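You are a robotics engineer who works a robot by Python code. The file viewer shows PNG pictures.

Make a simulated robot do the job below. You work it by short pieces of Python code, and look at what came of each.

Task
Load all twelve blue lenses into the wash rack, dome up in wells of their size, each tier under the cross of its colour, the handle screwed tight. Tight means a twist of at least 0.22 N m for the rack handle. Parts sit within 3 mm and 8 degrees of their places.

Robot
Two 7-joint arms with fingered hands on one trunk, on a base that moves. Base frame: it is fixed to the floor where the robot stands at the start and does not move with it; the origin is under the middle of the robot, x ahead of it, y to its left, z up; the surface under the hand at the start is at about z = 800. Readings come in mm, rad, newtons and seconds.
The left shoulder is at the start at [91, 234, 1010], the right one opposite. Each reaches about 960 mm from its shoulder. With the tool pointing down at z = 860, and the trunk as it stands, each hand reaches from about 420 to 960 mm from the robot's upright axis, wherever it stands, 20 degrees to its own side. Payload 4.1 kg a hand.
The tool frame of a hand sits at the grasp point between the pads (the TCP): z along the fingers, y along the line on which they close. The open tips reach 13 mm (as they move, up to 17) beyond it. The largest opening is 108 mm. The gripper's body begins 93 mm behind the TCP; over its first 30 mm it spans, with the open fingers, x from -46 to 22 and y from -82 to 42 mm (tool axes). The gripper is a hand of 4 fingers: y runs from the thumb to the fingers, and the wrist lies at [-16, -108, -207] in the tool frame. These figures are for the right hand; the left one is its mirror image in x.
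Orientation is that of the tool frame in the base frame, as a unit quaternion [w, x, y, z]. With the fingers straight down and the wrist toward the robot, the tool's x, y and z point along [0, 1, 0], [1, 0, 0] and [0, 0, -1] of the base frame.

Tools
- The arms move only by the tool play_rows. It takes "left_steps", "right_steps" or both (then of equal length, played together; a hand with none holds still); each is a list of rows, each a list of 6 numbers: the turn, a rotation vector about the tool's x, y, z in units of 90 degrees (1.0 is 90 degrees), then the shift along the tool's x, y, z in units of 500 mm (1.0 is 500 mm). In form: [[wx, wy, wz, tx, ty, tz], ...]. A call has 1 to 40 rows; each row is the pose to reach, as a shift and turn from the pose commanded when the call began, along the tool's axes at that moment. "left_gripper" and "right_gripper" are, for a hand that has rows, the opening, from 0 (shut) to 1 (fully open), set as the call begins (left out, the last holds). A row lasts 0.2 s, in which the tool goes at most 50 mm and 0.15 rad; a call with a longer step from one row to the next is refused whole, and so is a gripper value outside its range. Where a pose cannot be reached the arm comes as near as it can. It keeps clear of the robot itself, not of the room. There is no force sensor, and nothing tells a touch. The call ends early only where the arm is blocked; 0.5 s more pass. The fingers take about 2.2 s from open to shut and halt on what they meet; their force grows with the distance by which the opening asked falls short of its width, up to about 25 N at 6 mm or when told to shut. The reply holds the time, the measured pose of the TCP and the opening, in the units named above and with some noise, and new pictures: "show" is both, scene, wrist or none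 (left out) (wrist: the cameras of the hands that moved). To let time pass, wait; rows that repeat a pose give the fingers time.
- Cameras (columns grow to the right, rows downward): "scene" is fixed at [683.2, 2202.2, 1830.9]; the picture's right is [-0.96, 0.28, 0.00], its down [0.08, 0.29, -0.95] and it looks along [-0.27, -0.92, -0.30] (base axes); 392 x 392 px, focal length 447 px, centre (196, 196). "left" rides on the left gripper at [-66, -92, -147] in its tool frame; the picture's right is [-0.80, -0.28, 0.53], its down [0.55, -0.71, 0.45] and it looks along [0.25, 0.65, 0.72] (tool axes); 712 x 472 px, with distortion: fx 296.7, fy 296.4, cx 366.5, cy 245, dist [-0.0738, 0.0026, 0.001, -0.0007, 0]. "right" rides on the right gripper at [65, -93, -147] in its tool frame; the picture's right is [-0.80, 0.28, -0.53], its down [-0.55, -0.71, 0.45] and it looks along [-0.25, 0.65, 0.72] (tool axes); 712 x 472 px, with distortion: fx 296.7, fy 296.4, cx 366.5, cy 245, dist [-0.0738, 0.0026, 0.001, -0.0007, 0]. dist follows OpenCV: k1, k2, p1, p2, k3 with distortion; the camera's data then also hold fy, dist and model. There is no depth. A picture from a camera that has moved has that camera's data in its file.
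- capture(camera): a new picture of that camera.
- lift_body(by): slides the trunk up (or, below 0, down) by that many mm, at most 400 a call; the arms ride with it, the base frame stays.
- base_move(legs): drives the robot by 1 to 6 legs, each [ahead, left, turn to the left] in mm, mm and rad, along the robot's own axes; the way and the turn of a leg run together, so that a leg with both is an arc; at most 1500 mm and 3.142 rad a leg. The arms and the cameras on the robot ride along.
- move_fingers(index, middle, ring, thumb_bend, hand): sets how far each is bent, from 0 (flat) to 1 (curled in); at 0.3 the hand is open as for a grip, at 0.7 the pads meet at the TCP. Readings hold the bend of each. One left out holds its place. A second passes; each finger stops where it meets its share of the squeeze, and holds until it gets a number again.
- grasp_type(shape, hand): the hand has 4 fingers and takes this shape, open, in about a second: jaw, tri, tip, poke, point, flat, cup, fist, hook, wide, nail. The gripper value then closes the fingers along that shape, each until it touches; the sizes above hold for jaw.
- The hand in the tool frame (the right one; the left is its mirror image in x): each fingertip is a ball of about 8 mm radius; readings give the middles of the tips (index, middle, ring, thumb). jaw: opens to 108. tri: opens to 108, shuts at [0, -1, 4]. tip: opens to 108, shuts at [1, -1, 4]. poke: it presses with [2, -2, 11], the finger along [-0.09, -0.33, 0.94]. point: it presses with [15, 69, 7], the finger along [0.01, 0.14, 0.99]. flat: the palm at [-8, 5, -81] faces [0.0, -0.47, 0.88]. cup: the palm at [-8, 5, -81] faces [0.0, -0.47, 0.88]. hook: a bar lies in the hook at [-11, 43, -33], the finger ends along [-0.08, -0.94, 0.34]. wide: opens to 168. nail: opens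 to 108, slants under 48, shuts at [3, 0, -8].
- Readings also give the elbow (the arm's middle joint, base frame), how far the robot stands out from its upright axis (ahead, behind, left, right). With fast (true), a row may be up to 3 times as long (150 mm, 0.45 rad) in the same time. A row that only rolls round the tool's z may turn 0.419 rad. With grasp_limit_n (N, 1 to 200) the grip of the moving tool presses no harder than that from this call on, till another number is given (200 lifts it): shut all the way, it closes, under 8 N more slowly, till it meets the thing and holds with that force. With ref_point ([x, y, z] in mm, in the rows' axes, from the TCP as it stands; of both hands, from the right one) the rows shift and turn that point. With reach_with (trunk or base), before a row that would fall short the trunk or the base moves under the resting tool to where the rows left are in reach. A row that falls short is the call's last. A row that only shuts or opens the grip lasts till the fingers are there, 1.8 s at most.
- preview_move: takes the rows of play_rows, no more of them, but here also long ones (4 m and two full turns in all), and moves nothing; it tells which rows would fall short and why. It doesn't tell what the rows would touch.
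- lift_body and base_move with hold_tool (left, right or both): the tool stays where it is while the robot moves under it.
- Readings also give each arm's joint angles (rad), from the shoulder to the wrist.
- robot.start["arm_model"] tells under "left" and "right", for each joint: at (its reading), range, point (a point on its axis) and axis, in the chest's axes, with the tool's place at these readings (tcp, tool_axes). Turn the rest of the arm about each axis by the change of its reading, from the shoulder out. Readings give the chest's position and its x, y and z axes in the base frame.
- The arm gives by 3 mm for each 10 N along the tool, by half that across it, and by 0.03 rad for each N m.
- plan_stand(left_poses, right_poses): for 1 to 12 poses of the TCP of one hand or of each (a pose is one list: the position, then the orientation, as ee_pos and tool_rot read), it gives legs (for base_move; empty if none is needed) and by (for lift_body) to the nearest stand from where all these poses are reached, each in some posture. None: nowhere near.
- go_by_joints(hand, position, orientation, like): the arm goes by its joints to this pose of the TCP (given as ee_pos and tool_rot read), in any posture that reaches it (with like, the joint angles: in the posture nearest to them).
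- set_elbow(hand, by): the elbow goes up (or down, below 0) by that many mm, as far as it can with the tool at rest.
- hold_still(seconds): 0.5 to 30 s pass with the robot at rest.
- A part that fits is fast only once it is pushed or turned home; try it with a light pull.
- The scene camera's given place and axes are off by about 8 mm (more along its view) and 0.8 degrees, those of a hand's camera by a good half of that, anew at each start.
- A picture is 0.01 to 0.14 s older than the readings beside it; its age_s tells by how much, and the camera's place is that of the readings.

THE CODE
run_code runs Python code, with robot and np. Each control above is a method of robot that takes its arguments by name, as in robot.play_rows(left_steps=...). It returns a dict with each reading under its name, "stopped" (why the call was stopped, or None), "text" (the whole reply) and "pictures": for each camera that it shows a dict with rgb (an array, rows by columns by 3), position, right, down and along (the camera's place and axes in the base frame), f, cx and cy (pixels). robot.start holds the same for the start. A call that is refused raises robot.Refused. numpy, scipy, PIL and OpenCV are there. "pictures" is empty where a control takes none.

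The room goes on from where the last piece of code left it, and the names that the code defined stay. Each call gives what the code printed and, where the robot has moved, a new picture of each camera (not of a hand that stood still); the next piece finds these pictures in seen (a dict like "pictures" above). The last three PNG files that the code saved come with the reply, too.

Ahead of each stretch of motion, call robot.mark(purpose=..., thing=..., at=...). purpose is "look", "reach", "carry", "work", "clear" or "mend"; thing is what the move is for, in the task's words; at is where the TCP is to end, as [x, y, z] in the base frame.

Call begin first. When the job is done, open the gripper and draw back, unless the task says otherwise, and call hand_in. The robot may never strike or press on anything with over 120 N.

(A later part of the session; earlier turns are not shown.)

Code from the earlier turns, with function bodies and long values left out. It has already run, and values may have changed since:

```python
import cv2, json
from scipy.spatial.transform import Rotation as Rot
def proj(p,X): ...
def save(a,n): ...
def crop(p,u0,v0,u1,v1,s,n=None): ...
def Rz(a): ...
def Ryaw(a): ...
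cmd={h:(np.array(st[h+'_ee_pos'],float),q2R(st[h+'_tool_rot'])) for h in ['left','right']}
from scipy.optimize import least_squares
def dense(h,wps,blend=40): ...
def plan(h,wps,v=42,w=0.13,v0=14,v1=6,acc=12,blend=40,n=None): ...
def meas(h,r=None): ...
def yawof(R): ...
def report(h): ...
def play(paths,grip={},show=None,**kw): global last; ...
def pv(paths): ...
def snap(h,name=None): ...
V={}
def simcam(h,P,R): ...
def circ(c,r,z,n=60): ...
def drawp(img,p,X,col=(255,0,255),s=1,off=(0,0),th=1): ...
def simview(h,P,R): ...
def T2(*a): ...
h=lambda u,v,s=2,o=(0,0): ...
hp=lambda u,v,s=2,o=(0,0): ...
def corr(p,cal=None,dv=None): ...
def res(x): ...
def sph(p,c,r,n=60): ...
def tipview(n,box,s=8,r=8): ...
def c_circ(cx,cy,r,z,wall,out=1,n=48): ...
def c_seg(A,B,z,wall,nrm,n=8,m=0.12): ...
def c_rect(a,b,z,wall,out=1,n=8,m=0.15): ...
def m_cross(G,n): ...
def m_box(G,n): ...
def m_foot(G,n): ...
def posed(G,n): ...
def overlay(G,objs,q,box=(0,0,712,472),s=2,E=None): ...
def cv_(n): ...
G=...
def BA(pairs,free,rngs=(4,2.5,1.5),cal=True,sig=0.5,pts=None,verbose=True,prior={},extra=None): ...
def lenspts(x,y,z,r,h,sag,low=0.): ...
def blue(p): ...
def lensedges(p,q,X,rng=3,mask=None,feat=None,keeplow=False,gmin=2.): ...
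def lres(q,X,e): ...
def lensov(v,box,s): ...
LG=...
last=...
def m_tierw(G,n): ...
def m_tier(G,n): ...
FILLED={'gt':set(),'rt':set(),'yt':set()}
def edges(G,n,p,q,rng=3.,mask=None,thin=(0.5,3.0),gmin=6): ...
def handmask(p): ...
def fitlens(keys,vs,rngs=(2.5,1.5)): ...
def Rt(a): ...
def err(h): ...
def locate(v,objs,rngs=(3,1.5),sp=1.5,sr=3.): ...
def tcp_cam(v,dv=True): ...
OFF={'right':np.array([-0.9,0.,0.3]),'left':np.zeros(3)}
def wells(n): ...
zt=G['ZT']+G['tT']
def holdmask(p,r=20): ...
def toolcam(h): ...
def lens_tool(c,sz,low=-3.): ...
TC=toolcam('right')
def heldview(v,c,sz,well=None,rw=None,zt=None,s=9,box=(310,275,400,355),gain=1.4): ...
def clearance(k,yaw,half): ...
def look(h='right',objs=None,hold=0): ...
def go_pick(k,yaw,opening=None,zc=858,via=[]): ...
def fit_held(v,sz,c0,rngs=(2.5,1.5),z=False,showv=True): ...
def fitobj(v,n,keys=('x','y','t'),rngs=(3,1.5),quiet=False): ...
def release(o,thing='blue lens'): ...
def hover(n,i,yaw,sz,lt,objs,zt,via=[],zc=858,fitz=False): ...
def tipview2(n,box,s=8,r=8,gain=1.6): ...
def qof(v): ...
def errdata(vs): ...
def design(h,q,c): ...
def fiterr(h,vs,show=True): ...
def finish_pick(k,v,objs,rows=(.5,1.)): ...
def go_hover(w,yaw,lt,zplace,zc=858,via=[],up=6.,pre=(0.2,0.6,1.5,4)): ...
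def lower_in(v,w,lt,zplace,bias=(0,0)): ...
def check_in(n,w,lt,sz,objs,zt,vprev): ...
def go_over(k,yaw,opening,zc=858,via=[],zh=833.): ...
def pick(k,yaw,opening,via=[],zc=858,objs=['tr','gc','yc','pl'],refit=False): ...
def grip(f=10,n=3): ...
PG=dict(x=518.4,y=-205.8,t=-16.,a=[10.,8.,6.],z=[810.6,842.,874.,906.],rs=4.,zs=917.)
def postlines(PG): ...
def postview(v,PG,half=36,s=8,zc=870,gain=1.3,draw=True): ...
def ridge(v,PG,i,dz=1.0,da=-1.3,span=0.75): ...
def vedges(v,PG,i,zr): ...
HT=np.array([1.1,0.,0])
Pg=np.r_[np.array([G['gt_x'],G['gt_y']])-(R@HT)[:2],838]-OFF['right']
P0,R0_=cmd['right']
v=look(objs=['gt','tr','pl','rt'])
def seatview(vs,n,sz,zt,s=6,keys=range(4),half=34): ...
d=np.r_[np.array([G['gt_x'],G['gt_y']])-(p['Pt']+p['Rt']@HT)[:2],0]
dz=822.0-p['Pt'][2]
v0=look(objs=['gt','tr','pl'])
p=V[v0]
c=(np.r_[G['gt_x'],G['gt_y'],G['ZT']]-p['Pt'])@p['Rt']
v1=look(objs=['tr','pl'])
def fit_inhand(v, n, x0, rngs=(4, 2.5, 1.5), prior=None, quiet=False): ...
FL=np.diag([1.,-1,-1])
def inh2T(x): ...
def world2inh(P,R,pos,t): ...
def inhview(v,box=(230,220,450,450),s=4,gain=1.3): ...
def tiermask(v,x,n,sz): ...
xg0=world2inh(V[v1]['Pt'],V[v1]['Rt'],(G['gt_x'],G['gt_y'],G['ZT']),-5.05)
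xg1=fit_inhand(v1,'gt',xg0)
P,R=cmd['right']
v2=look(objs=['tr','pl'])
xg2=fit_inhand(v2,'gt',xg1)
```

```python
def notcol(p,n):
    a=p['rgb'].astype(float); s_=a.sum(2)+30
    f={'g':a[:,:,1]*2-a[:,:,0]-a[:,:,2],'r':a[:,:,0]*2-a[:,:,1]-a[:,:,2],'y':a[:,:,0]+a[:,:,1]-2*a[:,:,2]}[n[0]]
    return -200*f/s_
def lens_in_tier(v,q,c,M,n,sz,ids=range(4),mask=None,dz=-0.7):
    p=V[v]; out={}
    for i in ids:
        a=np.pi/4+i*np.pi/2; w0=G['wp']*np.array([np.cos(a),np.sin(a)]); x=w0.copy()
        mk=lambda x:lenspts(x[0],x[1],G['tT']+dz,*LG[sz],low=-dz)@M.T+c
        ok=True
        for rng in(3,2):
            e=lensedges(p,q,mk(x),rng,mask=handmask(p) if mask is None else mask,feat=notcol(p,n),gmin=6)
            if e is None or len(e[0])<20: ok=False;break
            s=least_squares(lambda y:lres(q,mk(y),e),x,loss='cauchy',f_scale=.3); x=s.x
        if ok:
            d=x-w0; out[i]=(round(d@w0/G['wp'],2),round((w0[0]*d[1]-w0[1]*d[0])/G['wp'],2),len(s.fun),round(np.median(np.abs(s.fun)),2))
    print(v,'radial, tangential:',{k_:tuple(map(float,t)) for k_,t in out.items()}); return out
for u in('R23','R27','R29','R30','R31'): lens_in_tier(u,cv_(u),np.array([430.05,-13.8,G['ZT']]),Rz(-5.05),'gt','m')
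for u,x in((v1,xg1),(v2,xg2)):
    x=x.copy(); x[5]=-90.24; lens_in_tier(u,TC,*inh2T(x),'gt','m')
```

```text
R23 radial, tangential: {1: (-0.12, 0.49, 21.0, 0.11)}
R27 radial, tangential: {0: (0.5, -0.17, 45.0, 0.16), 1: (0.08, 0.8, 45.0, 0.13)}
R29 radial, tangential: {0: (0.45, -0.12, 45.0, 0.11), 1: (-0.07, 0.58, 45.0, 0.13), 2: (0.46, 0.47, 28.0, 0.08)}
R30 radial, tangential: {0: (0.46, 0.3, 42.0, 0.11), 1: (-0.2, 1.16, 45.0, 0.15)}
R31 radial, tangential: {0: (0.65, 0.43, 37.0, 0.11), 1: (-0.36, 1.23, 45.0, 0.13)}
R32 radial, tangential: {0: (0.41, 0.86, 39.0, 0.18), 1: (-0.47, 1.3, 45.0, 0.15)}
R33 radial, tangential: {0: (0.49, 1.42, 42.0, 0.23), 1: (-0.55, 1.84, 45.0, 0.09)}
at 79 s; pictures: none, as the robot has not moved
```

```python
def hand_for(x,zb,tq=0,t=None):
    c,M=inh2T(x); Rh=Rz((PG['t'] if t is None else t)+90*tq)@M.T
    return np.array([PG['x'],PG['y'],zb])-Rh@c,Rh
def part_state(v,x):
    c,M=inh2T(x); p=V[v]; pos=p['Pt']+p['Rt']@c; Mw=p['Rt']@M
    print('part: off post',np.round(pos[:2]-[PG['x'],PG['y']],2),'bottom z %.1f'%pos[2],'turn err %.2f'%((np.degrees(np.arctan2(Mw[1,0],Mw[0,0]))-PG['t']+45)%90-45),'tilt',np.round(np.degrees(Mw[:2,2]),2)); return pos,Mw
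xg=xg2.copy(); xg[5]=-88.3
Ph,Rh=hand_for(xg,912.); print(Ph,yawof(Rh))
ER=Rot.from_rotvec(np.array([1,4,3])*1e-3).as_matrix(); Rc=ER.T@Rh; Pc=Ph-np.array([-1,-1,1.])
P0,R0_=cmd['right']
p=plan('right',[(P0+[12,-30,100],R0_),(np.r_[Pc[:2],962],Rc),(Pc,Rc)],v=30,v0=10,v1=2,acc=5,blend=[60,22])
print(np.round([q[0] for q in p],0).tolist())
assert pv({'right':p}); play({'right':p}); print(last['right_fingertips'])
v=look(); V[v]['mask']=tiermask(v,xg,'gt','m'); xg3=fit_inhand(v,'gt',xg)
save(inhview(v),'a.png')
```

```text
[ 519.59370703 -205.71572813  934.44382482] -15.901440166374952
[[433.0, -16.0, 859.0], [435.0, -20.0, 872.0], [437.0, -25.0, 890.0], [440.0, -33.0, 911.0], [446.0, -48.0, 933.0], [456.0, -70.0, 948.0], [468.0, -95.0, 954.0], [480.0, -120.0, 956.0], [491.0, -143.0, 958.0], [501.0, -163.0, 959.0], [509.0, -180.0, 960.0], [516.0, -194.0, 960.0], [520.0, -203.0, 952.0], [521.0, -205.0, 943.0], [521.0, -205.0, 936.0], [521.0, -205.0, 933.0]]
16 rows OK
right t 82.5 pos [ 519.9 -204.9  933.2] yaw -16.1 err [-0.7 -0.2 -0.2] rot(mrad) [ 2. -1. -0.] grip 24.8 tri q [ 1.88  1.32 -1.45  2.13 -1.74  1.47 -1.64]
{"right joints allow a turn about the tool's z of": [5.236, -0.873]}
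[[9.2, 18.3, 4.0], [-8.9, 20.4, 4.4], [-26.6, -5.4, -71.2], [-0.6, -22.4, 2.6]]
R34 gt in hand [ -0.29   0.52 -22.58  -0.49   0.7  -88.21] sd [0.09 0.16 0.17 0.23 0.26 1.11] 48
at 83 s; pictures: scene, right, a.png
```

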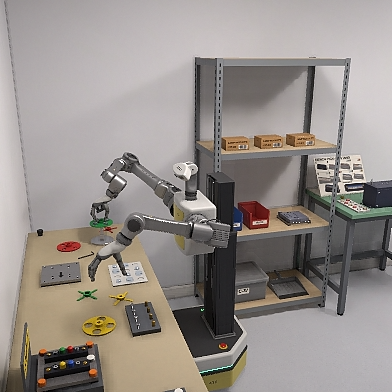

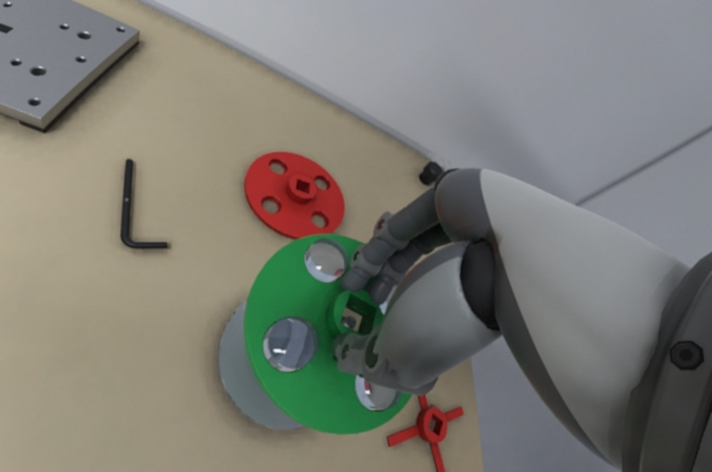

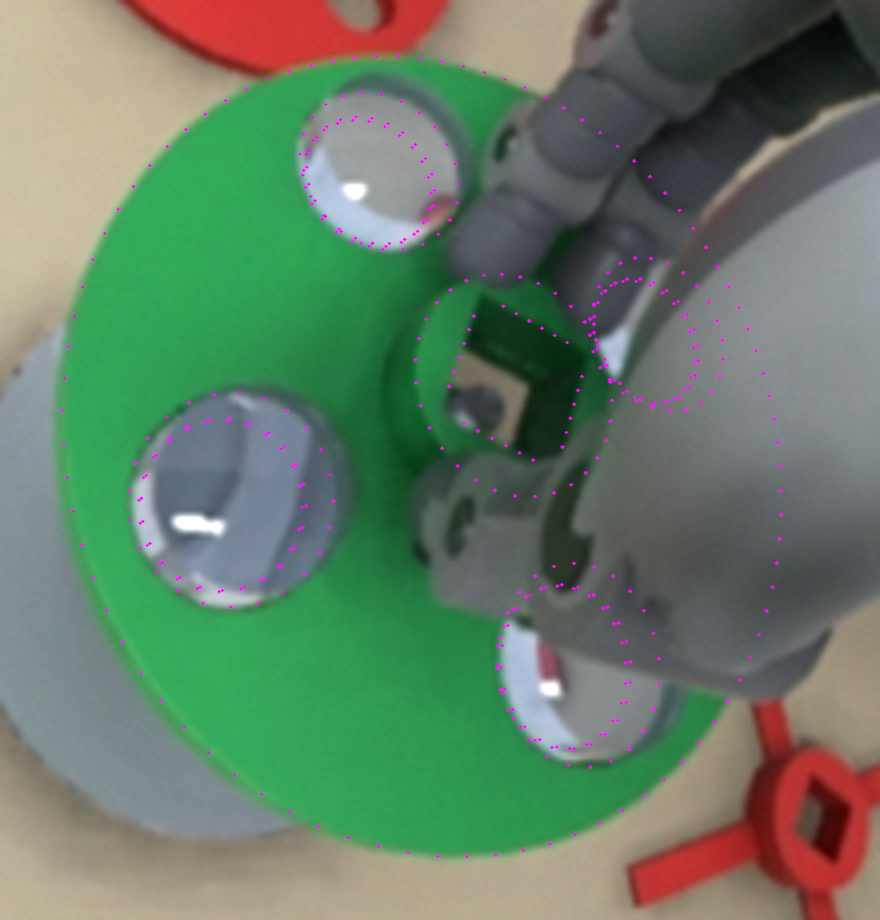

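```python
def partmask(v,x,R=66.):
    p=V[v]; T=toolcam(p['hand']); c,M=inh2T(x); m=handmask(p)
    X=np.vstack([circ((0,0),R,0),circ((0,0),R,7),circ((0,0),R-6,17)])@M.T+c
    cv2.fillConvexPoly(m,cv2.convexHull(proj(T,X).astype(np.int32)),1); return m
def measure_carry(v,n,x,objs,sz=None,fixt=None,prior=None):
    p=V[v]; p['mask']=tiermask(v,x,n,sz) if sz else handmask(p)
    x=fit_inhand(v,n,x,prior=prior)
    if fixt is not None: x[5]=fixt
    p['mask']=partmask(v,x) if n[1]=='t' else crossmask(v,x)
    d,sd=locate(v,objs); p['Pt'],p['Rt']=tcp_cam(v); h=p['hand']
    print(v,'true',np.round(p['Pt'],1),'-cmd',np.round(p['Pt']-p['cmd'][0],1),np.round(Rot.from_matrix(p['Rt']@p['cmd'][1].T).as_rotvec()*1e3,1),'sd',np.round(sd,2))
    part_state(v,x); return x
def align(v,x,zb,gain=1.,tq=0,rot=1.):
    p=V[v]; Ph,Rh=hand_for(x,zb,tq); P,R=cmd[p['hand']]
    dR=Rot.from_matrix(Rh@p['Rt'].T).as_rotvec()*rot; d=Ph-p['Pt']; d[:2]*=gain
    print('corr',np.round(d,2),np.round(np.degrees(dR),2)); return P+d,Rot.from_rotvec(dR).as_matrix()@R
def descend(h,Pt,Rt_,v=14,v1=2,first=None):
    P,R=cmd[h]; dz=P[2]-Pt[2]; first=min(8,dz*.3) if first is None else first
    p=plan(h,[(np.r_[Pt[:2],P[2]-first],Rt_),(Pt,Rt_)],v=v,v0=4,v1=v1,acc=3,blend=2); return play({h:p})
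def studview(v,x=None,box=(315,275,395,355),s=9):
    img=np.clip(crop(V[v],*box,s)*1.7,0,255).astype(np.uint8); q=cv_(v)
    for L in postlines(PG):
        X=np.vstack([np.linspace(L[i],L[i+1],max(2,int(np.linalg.norm(L[i+1]-L[i])/2))) for i in range(len(L)-1)])
        for u in (proj(q,X)-box[:2]+.5)*s-.5:
            if abs(u).max()<3000: cv2.circle(img,tuple(np.round(u*16).astype(int)),14,(255,0,0),-1,cv2.LINE_AA,4)
    return img
PG['rs']=3.4;PG['zs']=917.5
x=measure_carry(v,'gt',xg,['rt','pl','ft','rc'],'m',fixt=-88.3)
xg=np.mean([x,xg2,xg3],0); xg[5]=-88.3
a=studview(v)
Pt,Rt_=align(v,xg,848.); descend('right',Pt,Rt_,v=18)
v2=look(); x=measure_carry(v2,'gt',xg,['rt','pl','ft','rc'],'m')
save(np.hstack([a,studview(v2,box=(320,230,440,350),s=6)]),'a.png')
```

```text
R34 gt in hand [ -0.29   0.52 -22.58  -0.49   0.7  -88.21] sd [0.09 0.16 0.17 0.23 0.26 1.11] 48
R34 true [ 519.4 -203.9  933.9] -cmd [-1.2  0.8  0.5] [1.7 0.1 0.5] sd [0.12 0.14 0.1  0.53 0.66 0.33]
part: off post [-0.08  1.51] bottom z 911.4 turn err -0.14 tilt [0.18 0.84]
corr [  0.07  -1.82 -63.4 ] [ 0.55 -0.04  0.14]
right t 84.8 pos [ 520.6 -206.2  869.9] yaw -16.1 err [-0.1  0.3 -0.1] rot(mrad) [-0.  1. -3.] grip 24.6 tri q [ 1.79  1.29 -1.51  2.2  -1.87  1.4  -1.53]
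{"right joints allow a turn about the tool's z of": [5.236, -0.873]}
R35 gt in hand [ -0.6    0.44 -22.6   -0.26   1.1  -87.44] sd [0.08 0.15 0.16 0.2  0.25 1.13] 42
R35 true [ 520.1 -205.7  871. ] -cmd [-0.6  0.8  0.9] [-1.8 -0.8 -2.9] sd [0.1  0.11 0.09 0.46 0.66 0.43]
part: off post [ 0.69 -0.42] bottom z 848.4 turn err 0.67 tilt [0.41 0.82]
at 85 s; pictures: scene, right, a.png
```

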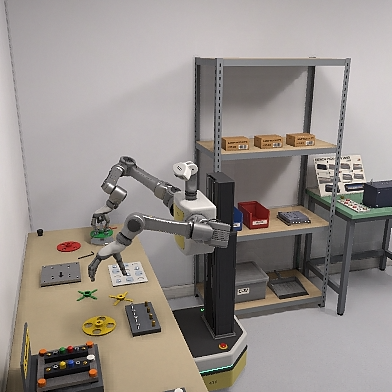

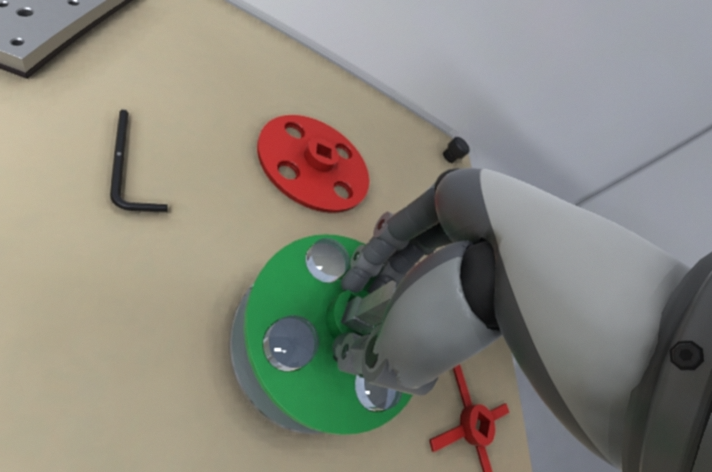

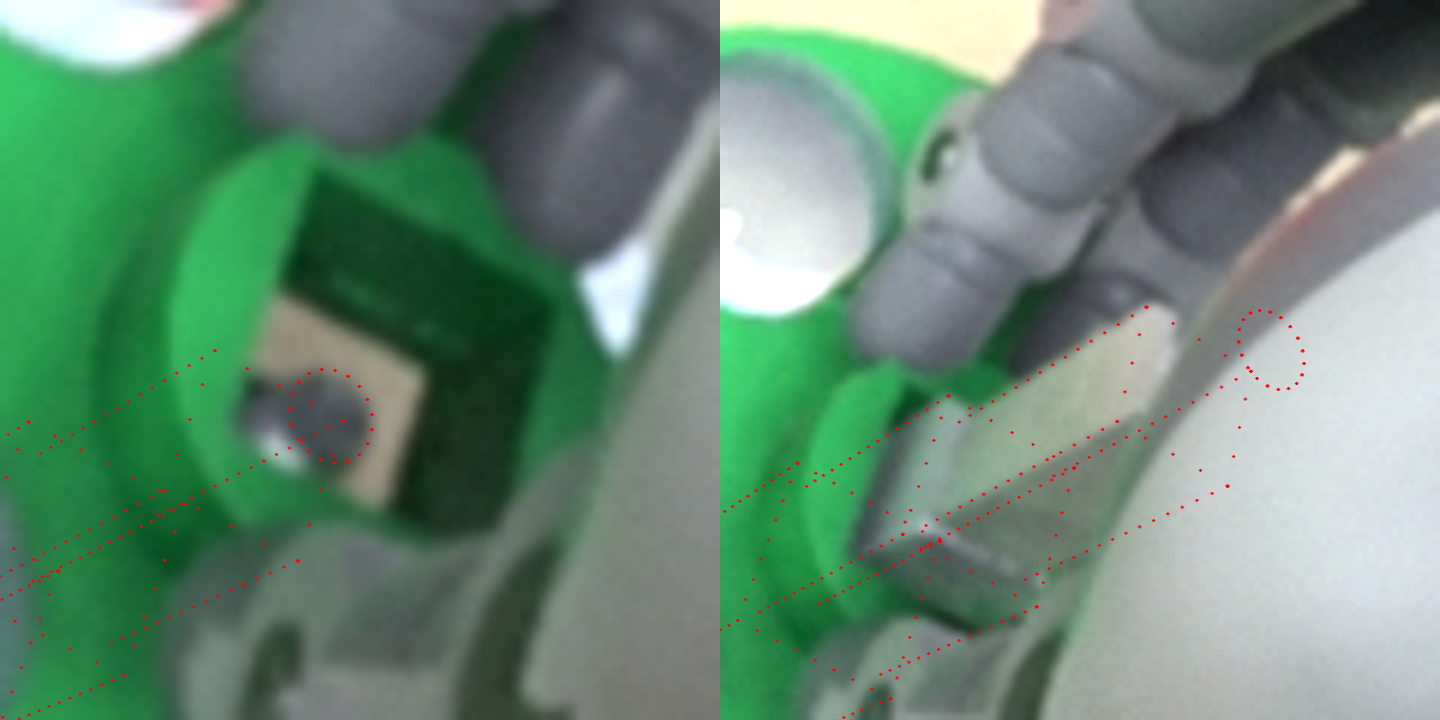

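```python
xg=(x+xg)/2; xg[5]=-88.0
Pt,Rt_=align(v2,xg,826.,gain=0.8); descend('right',Pt,Rt_,v=6,first=3)
v3=look(); x=measure_carry(v3,'gt',xg,['rt','pl','ft','rc'],'m'); print(last['right_fingertips'])
save(np.hstack([inhview(v3,s=3.13)[:720,:680],studview(v3,box=(320,230,440,350),s=6)[:720]]),'a.png')
```

```text
corr [-6.00e-01  1.00e-02 -2.24e+01] [ 0.51 -0.18 -0.11]
right t 86.3 pos [ 519.6 -207.5  847.6] yaw -16.0 err [-0.5 -1.  -0. ] rot(mrad) [-1.  2.  0.] grip 24.6 tri q [ 1.75  1.28 -1.52  2.22 -1.92  1.38 -1.49]
{"right joints allow a turn about the tool's z of": [5.061, -1.047]}
R36 gt in hand [ -0.38   0.74 -22.63  -0.49   0.56 -88.07] sd [0.09 0.17 0.18 0.2  0.27 1.56] 40
R36 true [ 519.5 -205.9  848.9] -cmd [-0.6  0.6  1.3] [-2.3  1.5 -0.1] sd [0.1  0.1  0.08 0.44 0.65 0.48]
part: off post [-0.17 -0.19] bottom z 826.3 turn err 0.09 tilt [-0.01 -0.12]
[[9.2, 18.3, 4.0], [-10.1, 19.6, 4.1], [-26.6, -5.4, -71.2], [-0.6, -22.4, 2.6]]
Traceback (most recent call last):
  File "code55", line 5, in <module>
    save(np.hstack([inhview(v3,s=3.13)[:720,:680],studview(v3,box=(320,230,440,350),s=6)[:720]]),'a.png')
         ~~~~~~~~~^^^^^^^^^^^^^^^^^^^^^^^^^^^^^^^^^^^^^^^^^^^^^^^^^^^^^^^^^^^^^^^^^^^^^^^^^^^^^^
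ValueError: all the input array dimensions except for the concatenation axis must match exactly, but along dimension 0, the array at index 0 has size 719 and the array at index 1 has size 720
at 86 s; pictures: scene, right
```

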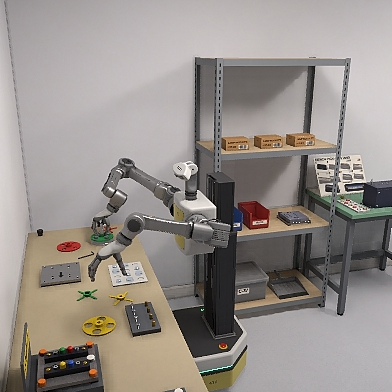

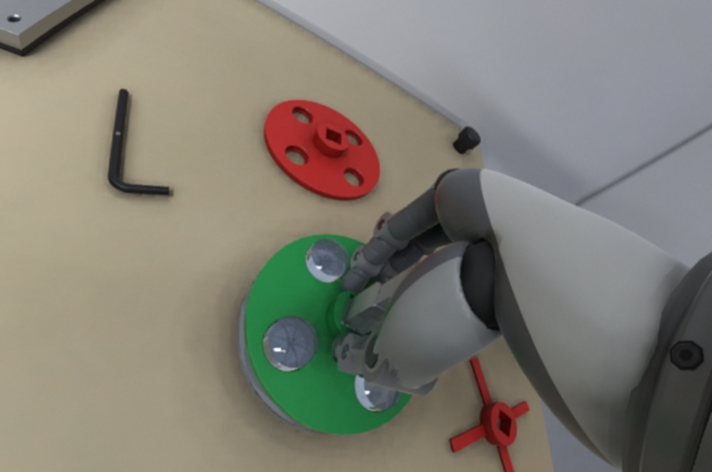

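```python
P,R=cmd['right']
play({'right':[(P-[0,0,z],R) for z in(3,7.5,11.5,14,15.5,16.3)]})
v4=look(); x=measure_carry(v4,'gt',x,['rt','pl','ft','rc'],'m'); print(last['right_fingertips'])
save(inhview(v4),'a.png')
```

```text
right t 88.0 pos [ 519.7 -207.2  834.9] yaw -15.9 err [-0.4 -0.7  3.6] rot(mrad) [-0. -2.  2.] grip 25.2 tri q [ 1.74  1.27 -1.55  2.23 -1.96  1.37 -1.46]
{"right joints allow a turn about the tool's z of": [5.061, -1.047]}
R37 gt in hand [ -0.46   0.82 -22.07  -0.91   0.85 -91.62] sd [0.09 0.17 0.16 0.21 0.28 1.54] 37
R37 true [ 518.7 -205.6  833.9] -cmd [-1.4  0.9  2.6] [-2.6 -1.7 -0.5] sd [0.11 0.13 0.08 0.62 0.65 0.61]
part: off post [-0.94  0.06] bottom z 811.9 turn err -3.49 tilt [-0.51  0.3 ]
[[9.0, 17.8, 3.5], [-10.1, 19.6, 4.1], [-26.6, -5.4, -71.2], [-0.6, -22.4, 2.6]]
at 88 s; pictures: scene, right, a.png
```

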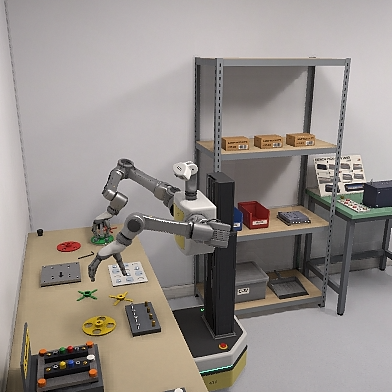

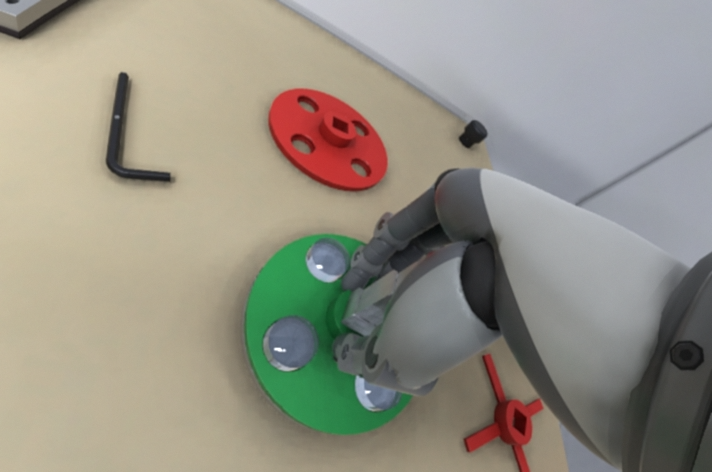

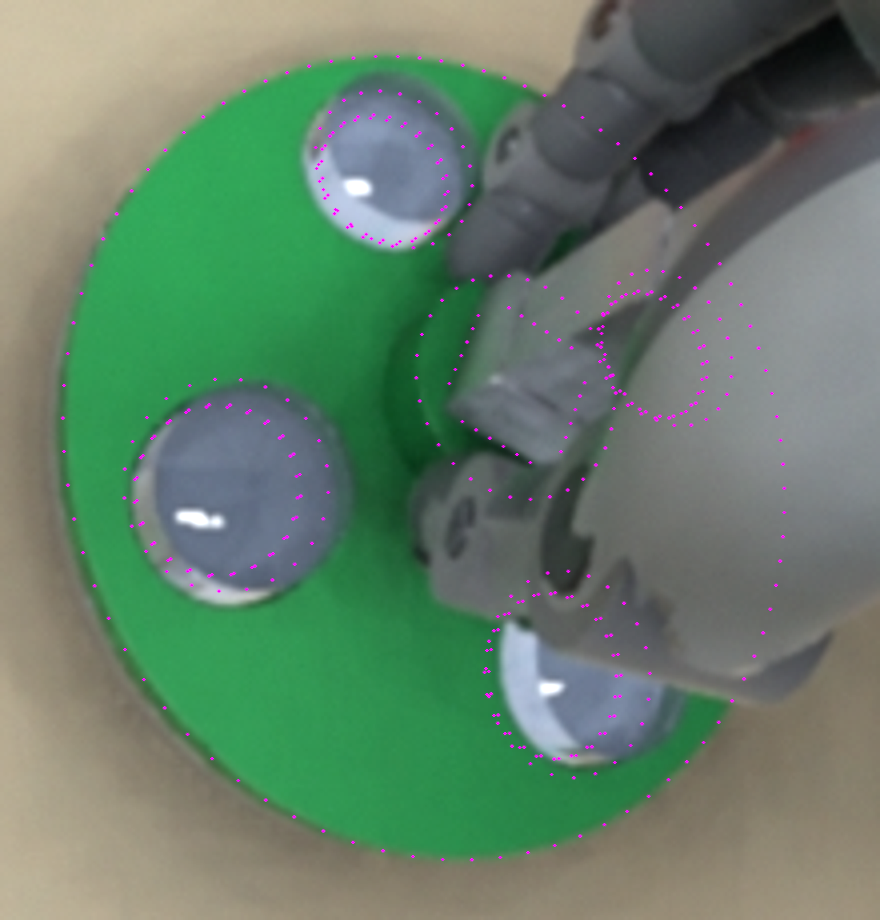

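```python
ZF=811.7
robot.mark(purpose='clear',thing='green tier',at=[470,-455,990])
P,R=cmd['right']; play({'right':[(P+[0,0,1],R)]*3},grip={'right':0.41}); print(last['right_fingertips'])
v=look(); save(crop(V[v],230,220,450,450,4)*1.3,'a.png')
```

```text
right t 89.1 pos [ 518.  -205.6  833.1] yaw -16.1 err [-2.1  0.9  0.8] rot(mrad) [-1. -0. -1.] grip 43.2 tri q [ 1.74  1.26 -1.55  2.22 -1.96  1.37 -1.45]
{"right joints allow a turn about the tool's z of": [5.061, -1.047]}
[[9.0, 28.9, 3.2], [-10.1, 30.4, 3.6], [-26.6, -6.6, -66.2], [-2.4, -31.0, 3.3]]
at 89 s; pictures: scene, right, a.png
```

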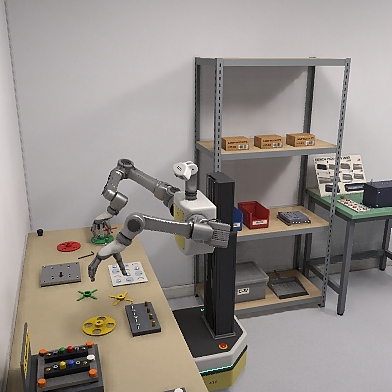

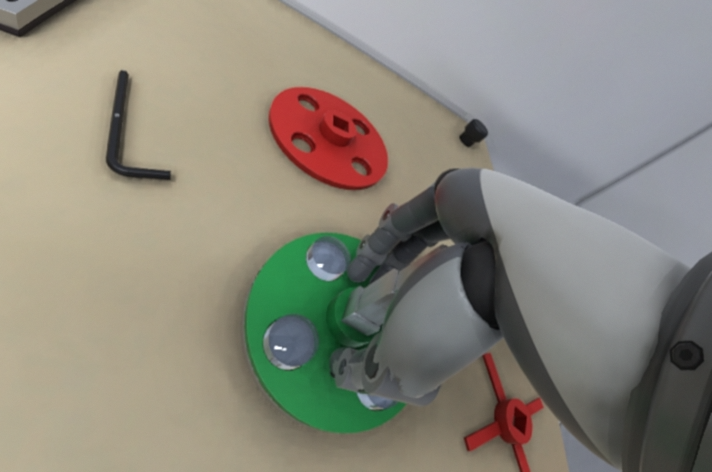

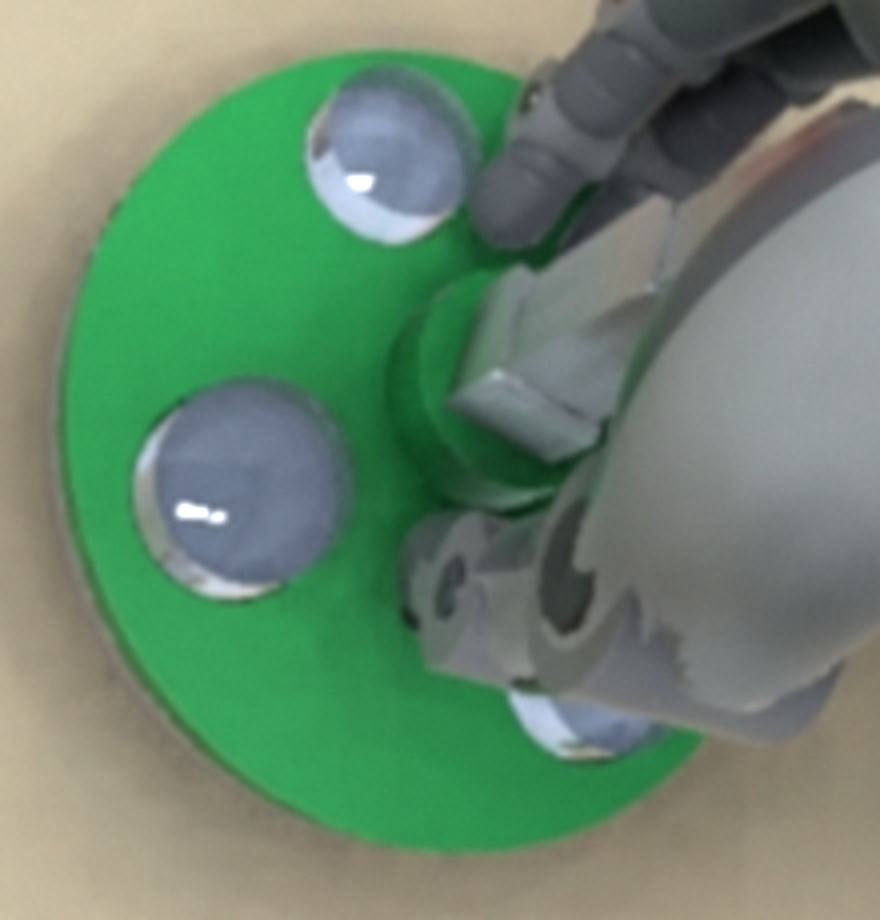

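```python
P,R=cmd['right']
pr=plan('right',[(np.r_[P[:2],975],R),((480,-455,985),Ryaw(-8))],v=40,v0=8,v1=5,acc=8,blend=30)
Rl=Ryaw(-5.15); OFF['left']=np.array([-2.5,-1.,0.3])
Pl=np.array([G['gc_x'],G['gc_y'],836.])-OFF['left']
pl=plan('left',[(Pl+[-8,20,50],Rl),(Pl,Rl)],v=40,v0=8,v1=2,acc=8,blend=40,n=len(pr))
print(np.round([q[0] for q in pr],0).tolist())
assert pv({'right':pr,'left':pl})
robot.mark(purpose='reach',thing='green cross',at=[637,377,815])
last=robot.grasp_type(shape='tri',hand='left')
play({'right':pr,'left':pl},grip={'left':0.42}); print(last['left_fingertips'])
vl=look('left',objs=['gc','pl','tr']); 
G.update(gt_x=PG['x'],gt_y=PG['y'],gt_z=ZF,gt_t=PG['t'],ft_x=PG['x'],ft_y=PG['y'],fT=ZF-G['ZT'])
vr=look('right',objs=['rt','rc'])
save(np.hstack([tipview2(vl,(300,230,440,400),5),overlay(G,['gc'],cv_(vl),(300,230,470,400),5)]),'a.png')
save(overlay(G,['gt','rc','rt'],cv_(vr)),'b.png')
```

```text
[[520.0, -207.0, 842.0], [520.0, -207.0, 858.0], [520.0, -207.0, 882.0], [520.0, -207.0, 913.0], [520.0, -207.0, 950.0], [516.0, -230.0, 976.0], [510.0, -268.0, 977.0], [504.0, -305.0, 979.0], [498.0, -342.0, 980.0], [493.0, -373.0, 982.0], [489.0, -399.0, 983.0], [486.0, -421.0, 984.0], [483.0, -437.0, 984.0], [481.0, -448.0, 985.0], [480.0, -455.0, 985.0]]
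15 rows OK
right t 94.0 pos [ 479.9 -453.7  985.1] yaw -8.0 err [-0.1  1.3  0.1] rot(mrad) [ 2.  4. -0.] grip 44.2 tri q [ 1.73  2.   -1.42  1.96 -1.48  1.21 -2.62]
left t 94.0 pos [638.4 377.6 835.7] yaw -4.9 err [-1.5 -0.9  0. ] rot(mrad) [0. 3. 4.] grip 43.6 tri q [ 0.82  1.39 -0.7   2.07  1.12 -1.2   0.83]
{"left joints allow a turn about the tool's z of": [3.491, -2.269], "right joints allow a turn about the tool's z of": [5.76, -0.175]}
[[-9.4, 29.7, 5.1], [9.3, 30.3, 4.3], [27.3, -7.3, -59.7], [3.0, -31.7, 3.1]]
L39 true [638.9 377.5 836.6] -cmd [-1.  -1.   0.9] [ 1.9 -0.2  2.6] sd [0.13 0.1  0.21]
R40 true [ 479.9 -453.5  984.7] -cmd [-0.1  1.5 -0.3] [3.  4.4 0.5] sd [0.22 0.26 0.49]
at 94 s; pictures: scene, right, left, a.png, b.png
```

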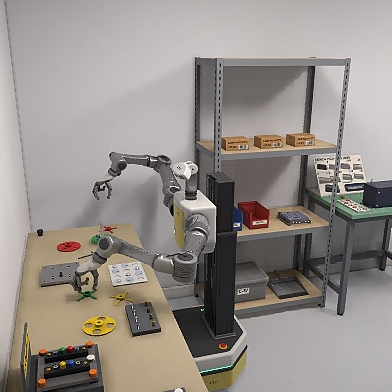

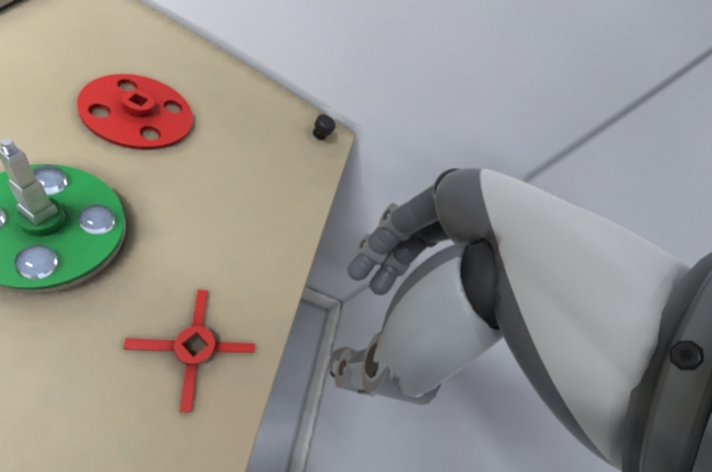

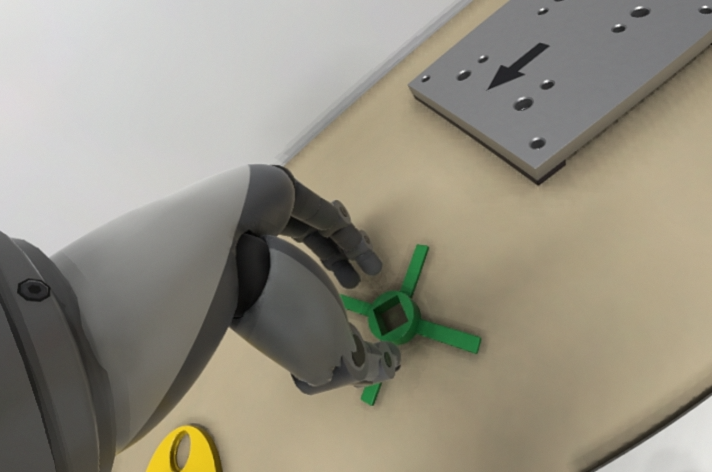

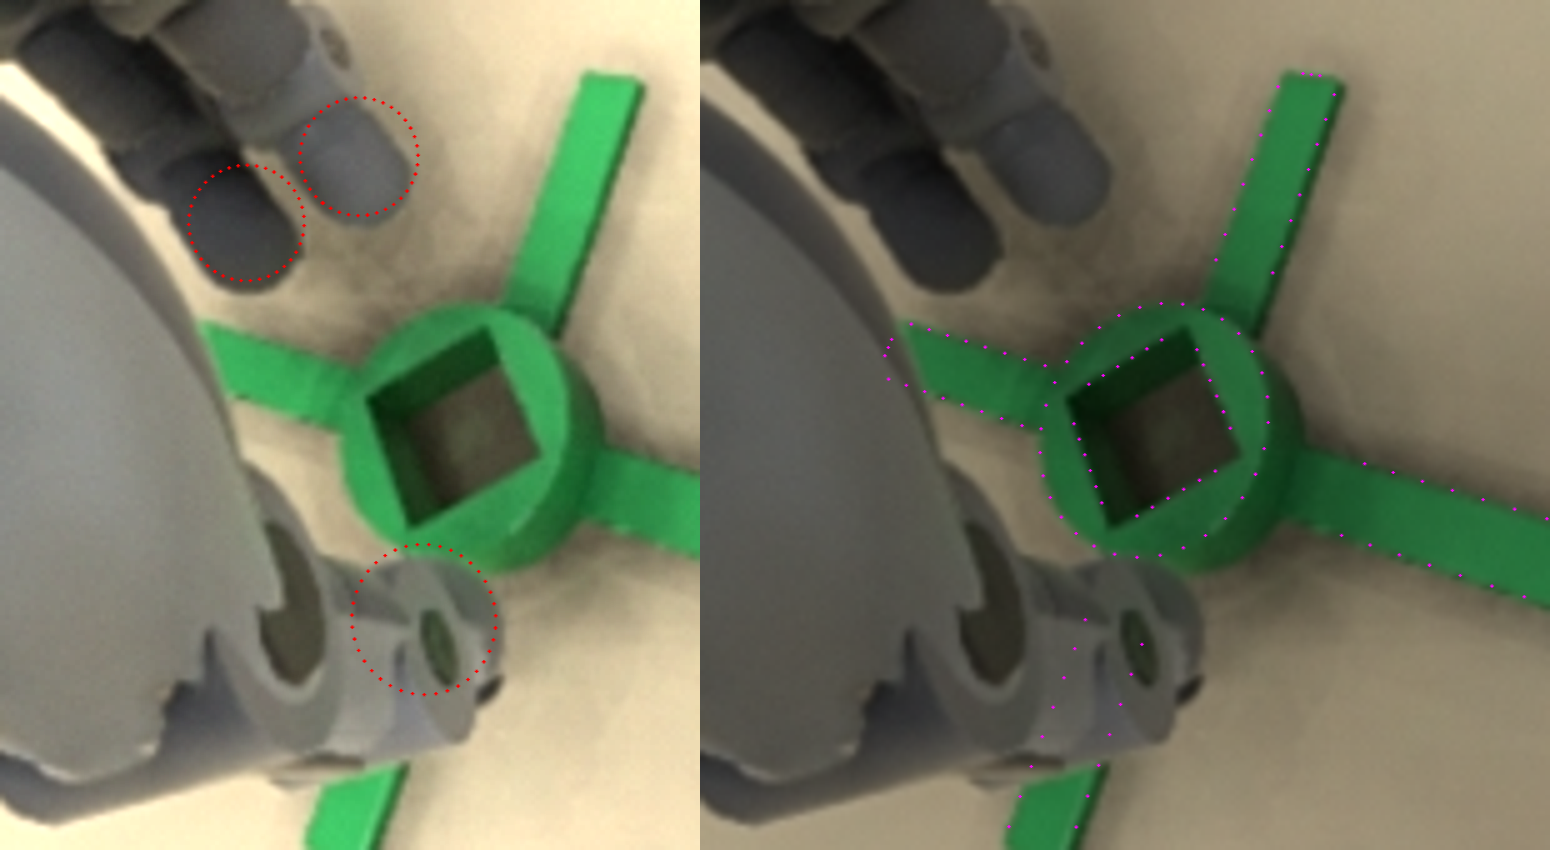

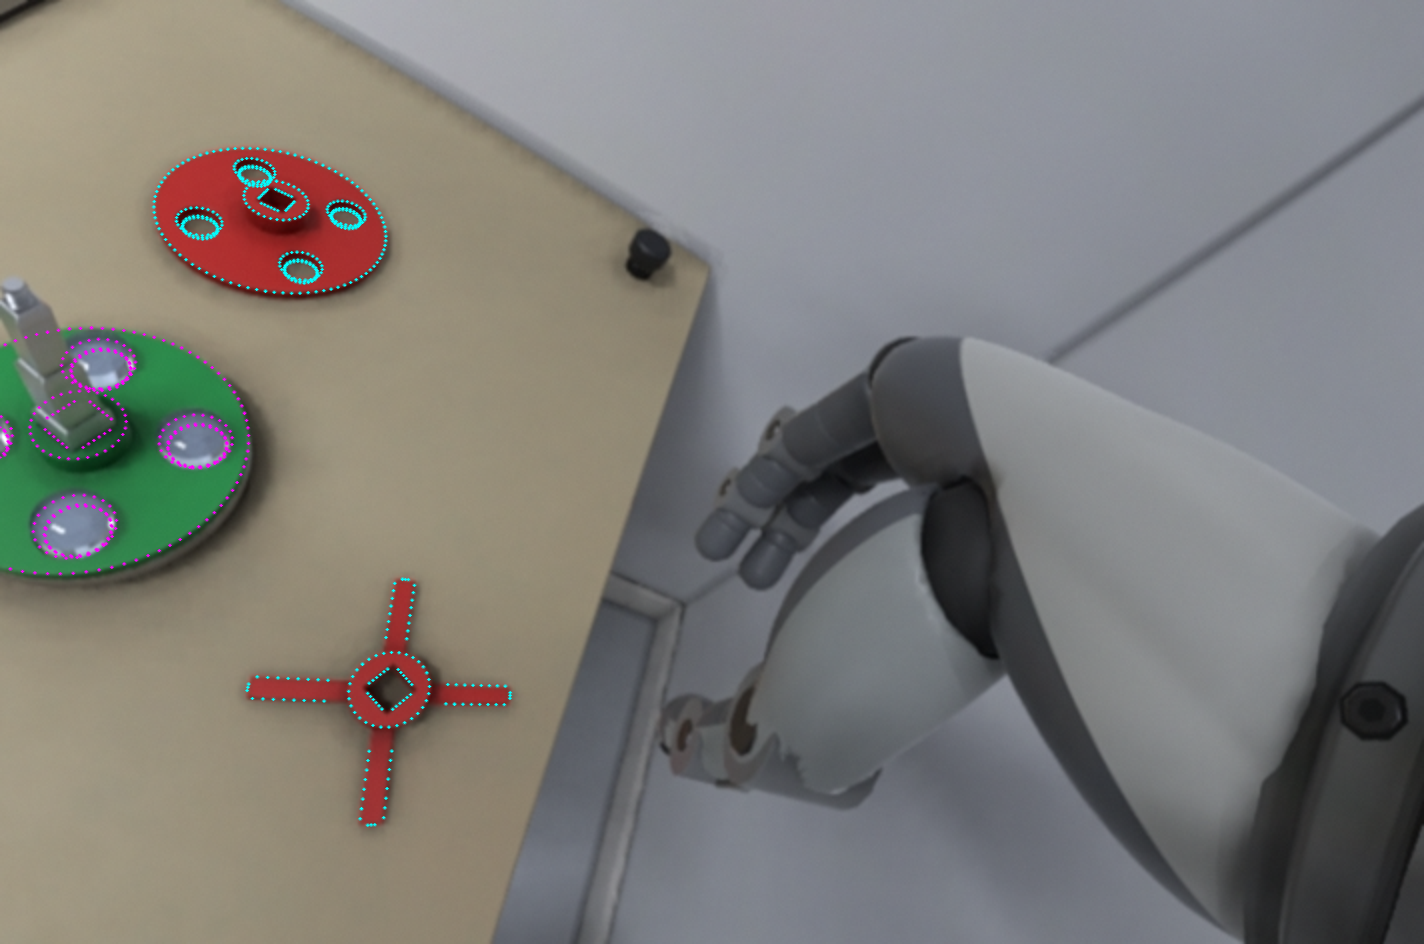

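```python
HTL=np.array([2.0,-0.6,0])
def down_to(h,v,xy,ht,z,fr=((.8,.08),(1,.3),(1,.6),(1,.85),(1,1)),g=None):
    p=V[v]; P,R=cmd[h]; d=np.r_[np.array(xy)-(p['Pt']+p['Rt']@ht)[:2],0]; dz=z-p['Pt'][2]; print('corr',np.round(d,1),round(dz,1))
    play({h:[(P+d*a+[0,0,dz*f],R) for a,f in fr]},grip={h:g})
def gripH(h,f,n=4):
    play({h:[cmd[h]]*n},grip={h:0},grasp_limit_n=f); print(last[h+'_fingertips'])
def crossmask(v,x):
    p=V[v]; T=toolcam(p['hand']); c,M=inh2T(x); m=handmask(p)
    cv2.fillConvexPoly(m,cv2.convexHull(proj(T,np.vstack([circ((0,0),19.5,0),circ((0,0),19.5,12)])@M.T+c).astype(np.int32)),1)
    for i in range(2):
        X=np.array([[a,b,z] for a in(-60,60) for b in(-7,7) for z in(0,3)])@Rz(45+90*i).T
        cv2.fillConvexPoly(m,cv2.convexHull(proj(T,X@M.T+c).astype(np.int32)),1)
    return m
down_to('left',vl,(G['gc_x'],G['gc_y']),HTL,814.9)
v0=look('left',objs=['gc','pl']); p=V[v0]; x0=world2inh(p['Pt'],p['Rt'],(G['gc_x'],G['gc_y'],G['ZT']),G['gc_t']); print(np.round(x0,2),last['left_fingertips'])
assert np.linalg.norm(x0[:2]-[2,0.6])<2.2 and p['Pt'][2]<816.3
gripH('left',12); v1=look('left'); x1=fit_inhand(v1,'gc',x0)
save(np.hstack([crop(V[v0],290,210,500,430,4)*1.3,inhview(v1,(290,210,500,430))]),'a.png')
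```

```text
corr [-1.  -2.1  0. ] -21.7
left t 95.3 pos [637.2 373.4 813.8] yaw -4.9 err [-1.7 -3.1 -0.2] rot(mrad) [-3.  3.  4.] grip 43.3 tri q [ 0.78  1.37 -0.71  2.07  1.06 -1.17  0.84]
{"left joints allow a turn about the tool's z of": [3.491, -2.269]}
L41 true [638.  374.6 813.7] -cmd [-0.9 -1.8 -0.4] [1.2 1.  2.3] sd [0.12 0.07 0.17]
[ 2.810e+00  7.900e-01 -1.393e+01 -7.000e-02  7.000e-02 -9.013e+01] [[-9.4, 29.7, 5.1], [9.3, 30.3, 4.3], [27.3, -7.3, -59.7], [3.0, -31.7, 3.1]]
left t 97.0 pos [638.6 373.7 814.2] yaw -4.9 err [-0.3 -2.8  0.2] rot(mrad) [-4. -1.  4.] grip 29.2 tri q [ 0.78  1.37 -0.71  2.08  1.06 -1.17  0.84]
{"left joints allow a turn about the tool's z of": [3.491, -2.269]}
[[-8.6, 21.7, 3.1], [9.2, 23.7, 3.6], [27.7, -6.1, -67.1], [1.1, -21.7, 3.2]]
L42 gc in hand [  2.54   0.83 -14.05   0.36  -0.57 -92.17] sd [0.17 0.21 0.27 0.31 0.4  0.13] 56
at 97 s; pictures: scene, left, a.png
```

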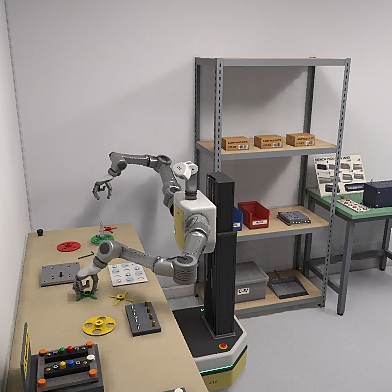

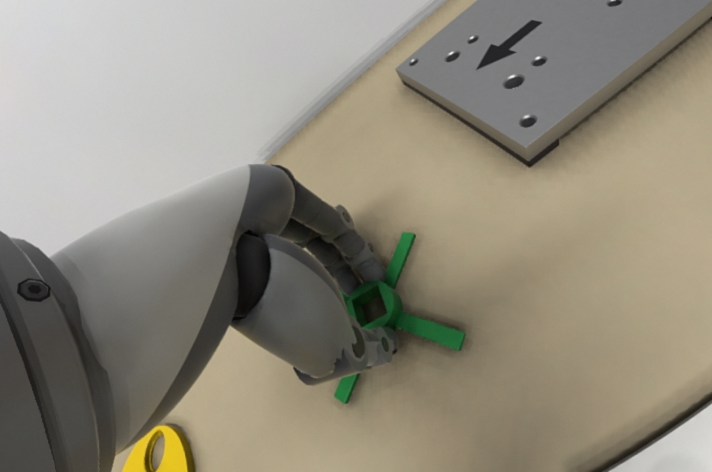

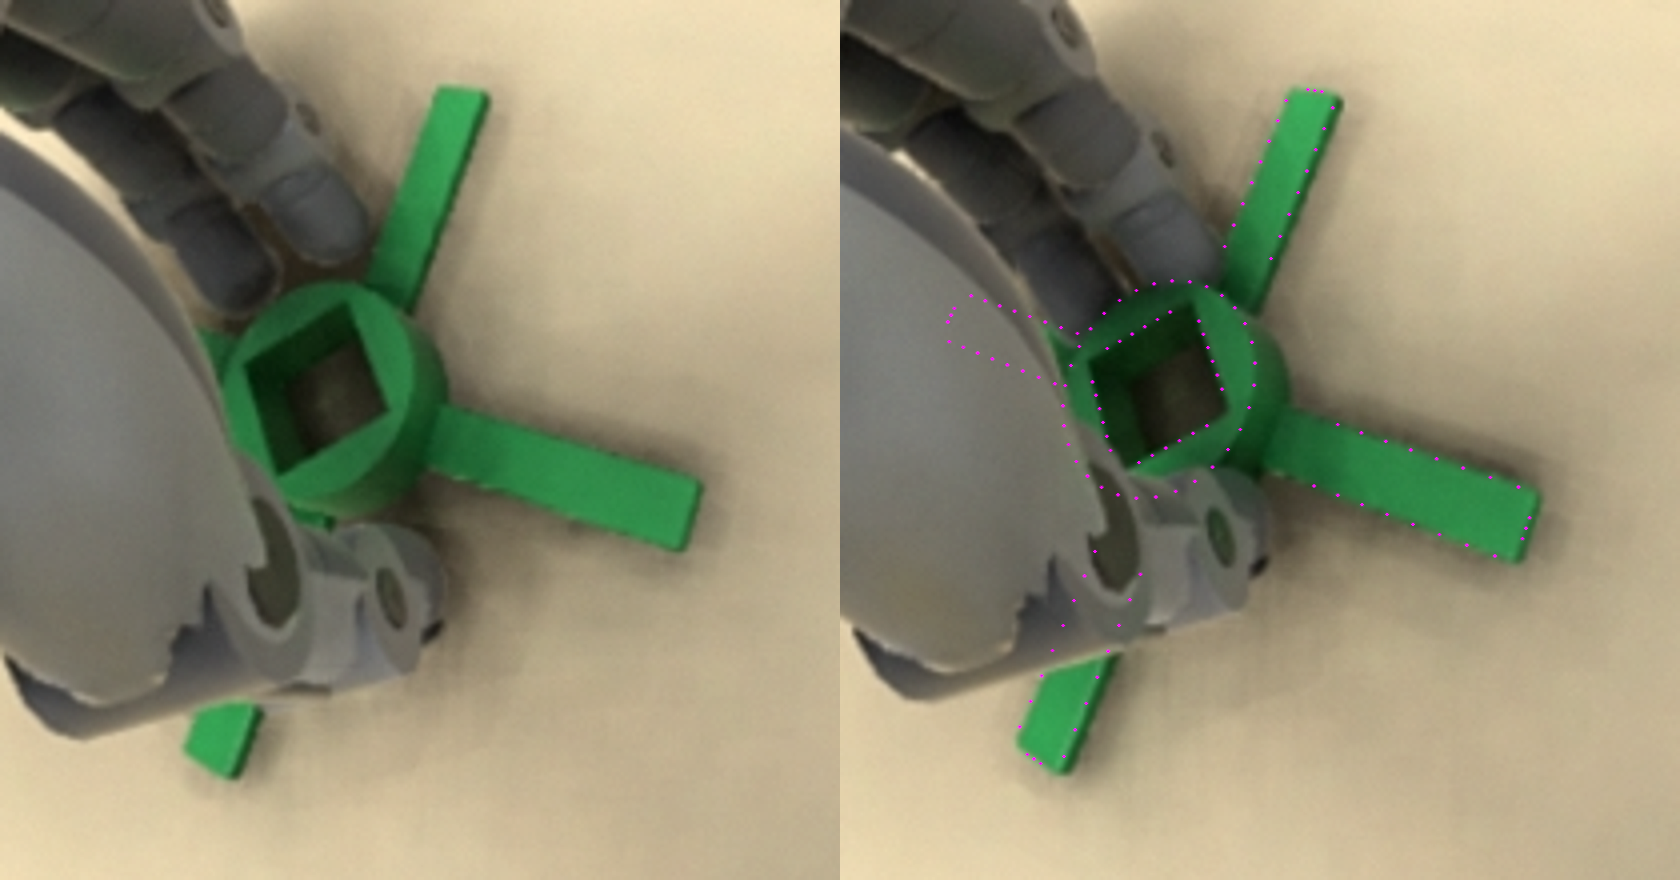

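```python
xc=x1.copy(); xc[3:5]=0
Ph,Rh=hand_for(xc,913.); print(Ph,yawof(Rh))
Rc=Rot.from_rotvec(np.array([1,1,2.5])*1e-3).as_matrix().T@Rh; Pc=Ph-np.array([-1,-1.5,0.])
P0,R0_=cmd['left']
robot.mark(purpose='carry',thing='green cross',at=[519,-206,845])
def lift_then(h,wps,pre=(1,4),**kw):
    P0,R0_=cmd[h]; cmd[h]=(P0+[0,0,pre[-1]],R0_)
    try: p=plan(h,wps,**kw)
    finally: cmd[h]=(P0,R0_)
    return [(P0+[0,0,z],R0_) for z in pre]+p
p=lift_then('left',[(P0+[0,-5,70],R0_),((580,120,965),Ryaw(-9)),(np.r_[Pc[:2],962],Rc),(Pc,Rc)],v=44,v0=8,v1=1.5,acc=6,blend=[40,120,22])
print(np.round([q[0] for q in p],0).tolist())
assert pv({'left':p}); play({'left':p}); print(last['left_fingertips'])
v=look('left'); xc1=fit_inhand(v,'gc',xc); vr=look('right')
save(np.hstack([inhview(v,(290,210,500,430)),overlay(G,['gt'],cv_(v),(290,250,500,470),4)]),'a.png'); save(crop(V[vr],0,60,200,310,4),'b.png')
```

```text
[ 518.985833   -208.25728537  927.0483929 ] -12.025538218055967
[[639.0, 376.0, 815.0], [639.0, 376.0, 818.0], [639.0, 376.0, 826.0], [639.0, 375.0, 840.0], [638.0, 372.0, 860.0], [636.0, 359.0, 881.0], [630.0, 333.0, 896.0], [622.0, 299.0, 907.0], [613.0, 260.0, 920.0], [604.0, 220.0, 933.0], [594.0, 180.0, 944.0], [586.0, 139.0, 952.0], [577.0, 98.0, 959.0], [569.0, 56.0, 962.0], [561.0, 14.0, 964.0], [553.0, -27.0, 964.0], [546.0, -65.0, 963.0], [540.0, -100.0, 963.0], [534.0, -130.0, 963.0], [529.0, -156.0, 962.0], [525.0, -179.0, 962.0], [522.0, -197.0, 960.0], [520.0, -206.0, 948.0], [520.0, -207.0, 937.0], [520.0, -207.0, 930.0], [520.0, -207.0, 927.0]]
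26 rows OK
left t 103.5 pos [ 518.1 -209.6  929.2] yaw -12.2 err [-1.9 -2.8  2.2] rot(mrad) [-2. -2. -0.] grip 28.5 tri q [ 1.75  0.26 -1.18  1.88  1.1  -1.71  1.71]
{"left joints allow a turn about the tool's z of": [2.967, -1.396]}
[[-9.9, 21.0, 3.3], [9.1, 22.4, 3.5], [26.7, -5.0, -71.6], [0.9, -22.7, 2.4]]
L43 gc in hand [  2.68   0.96 -14.79   0.48  -0.85 -93.  ] sd [0.16 0.21 0.26 0.34 0.43 0.13] 48
at 103 s; pictures: scene, left, a.png, b.png
```

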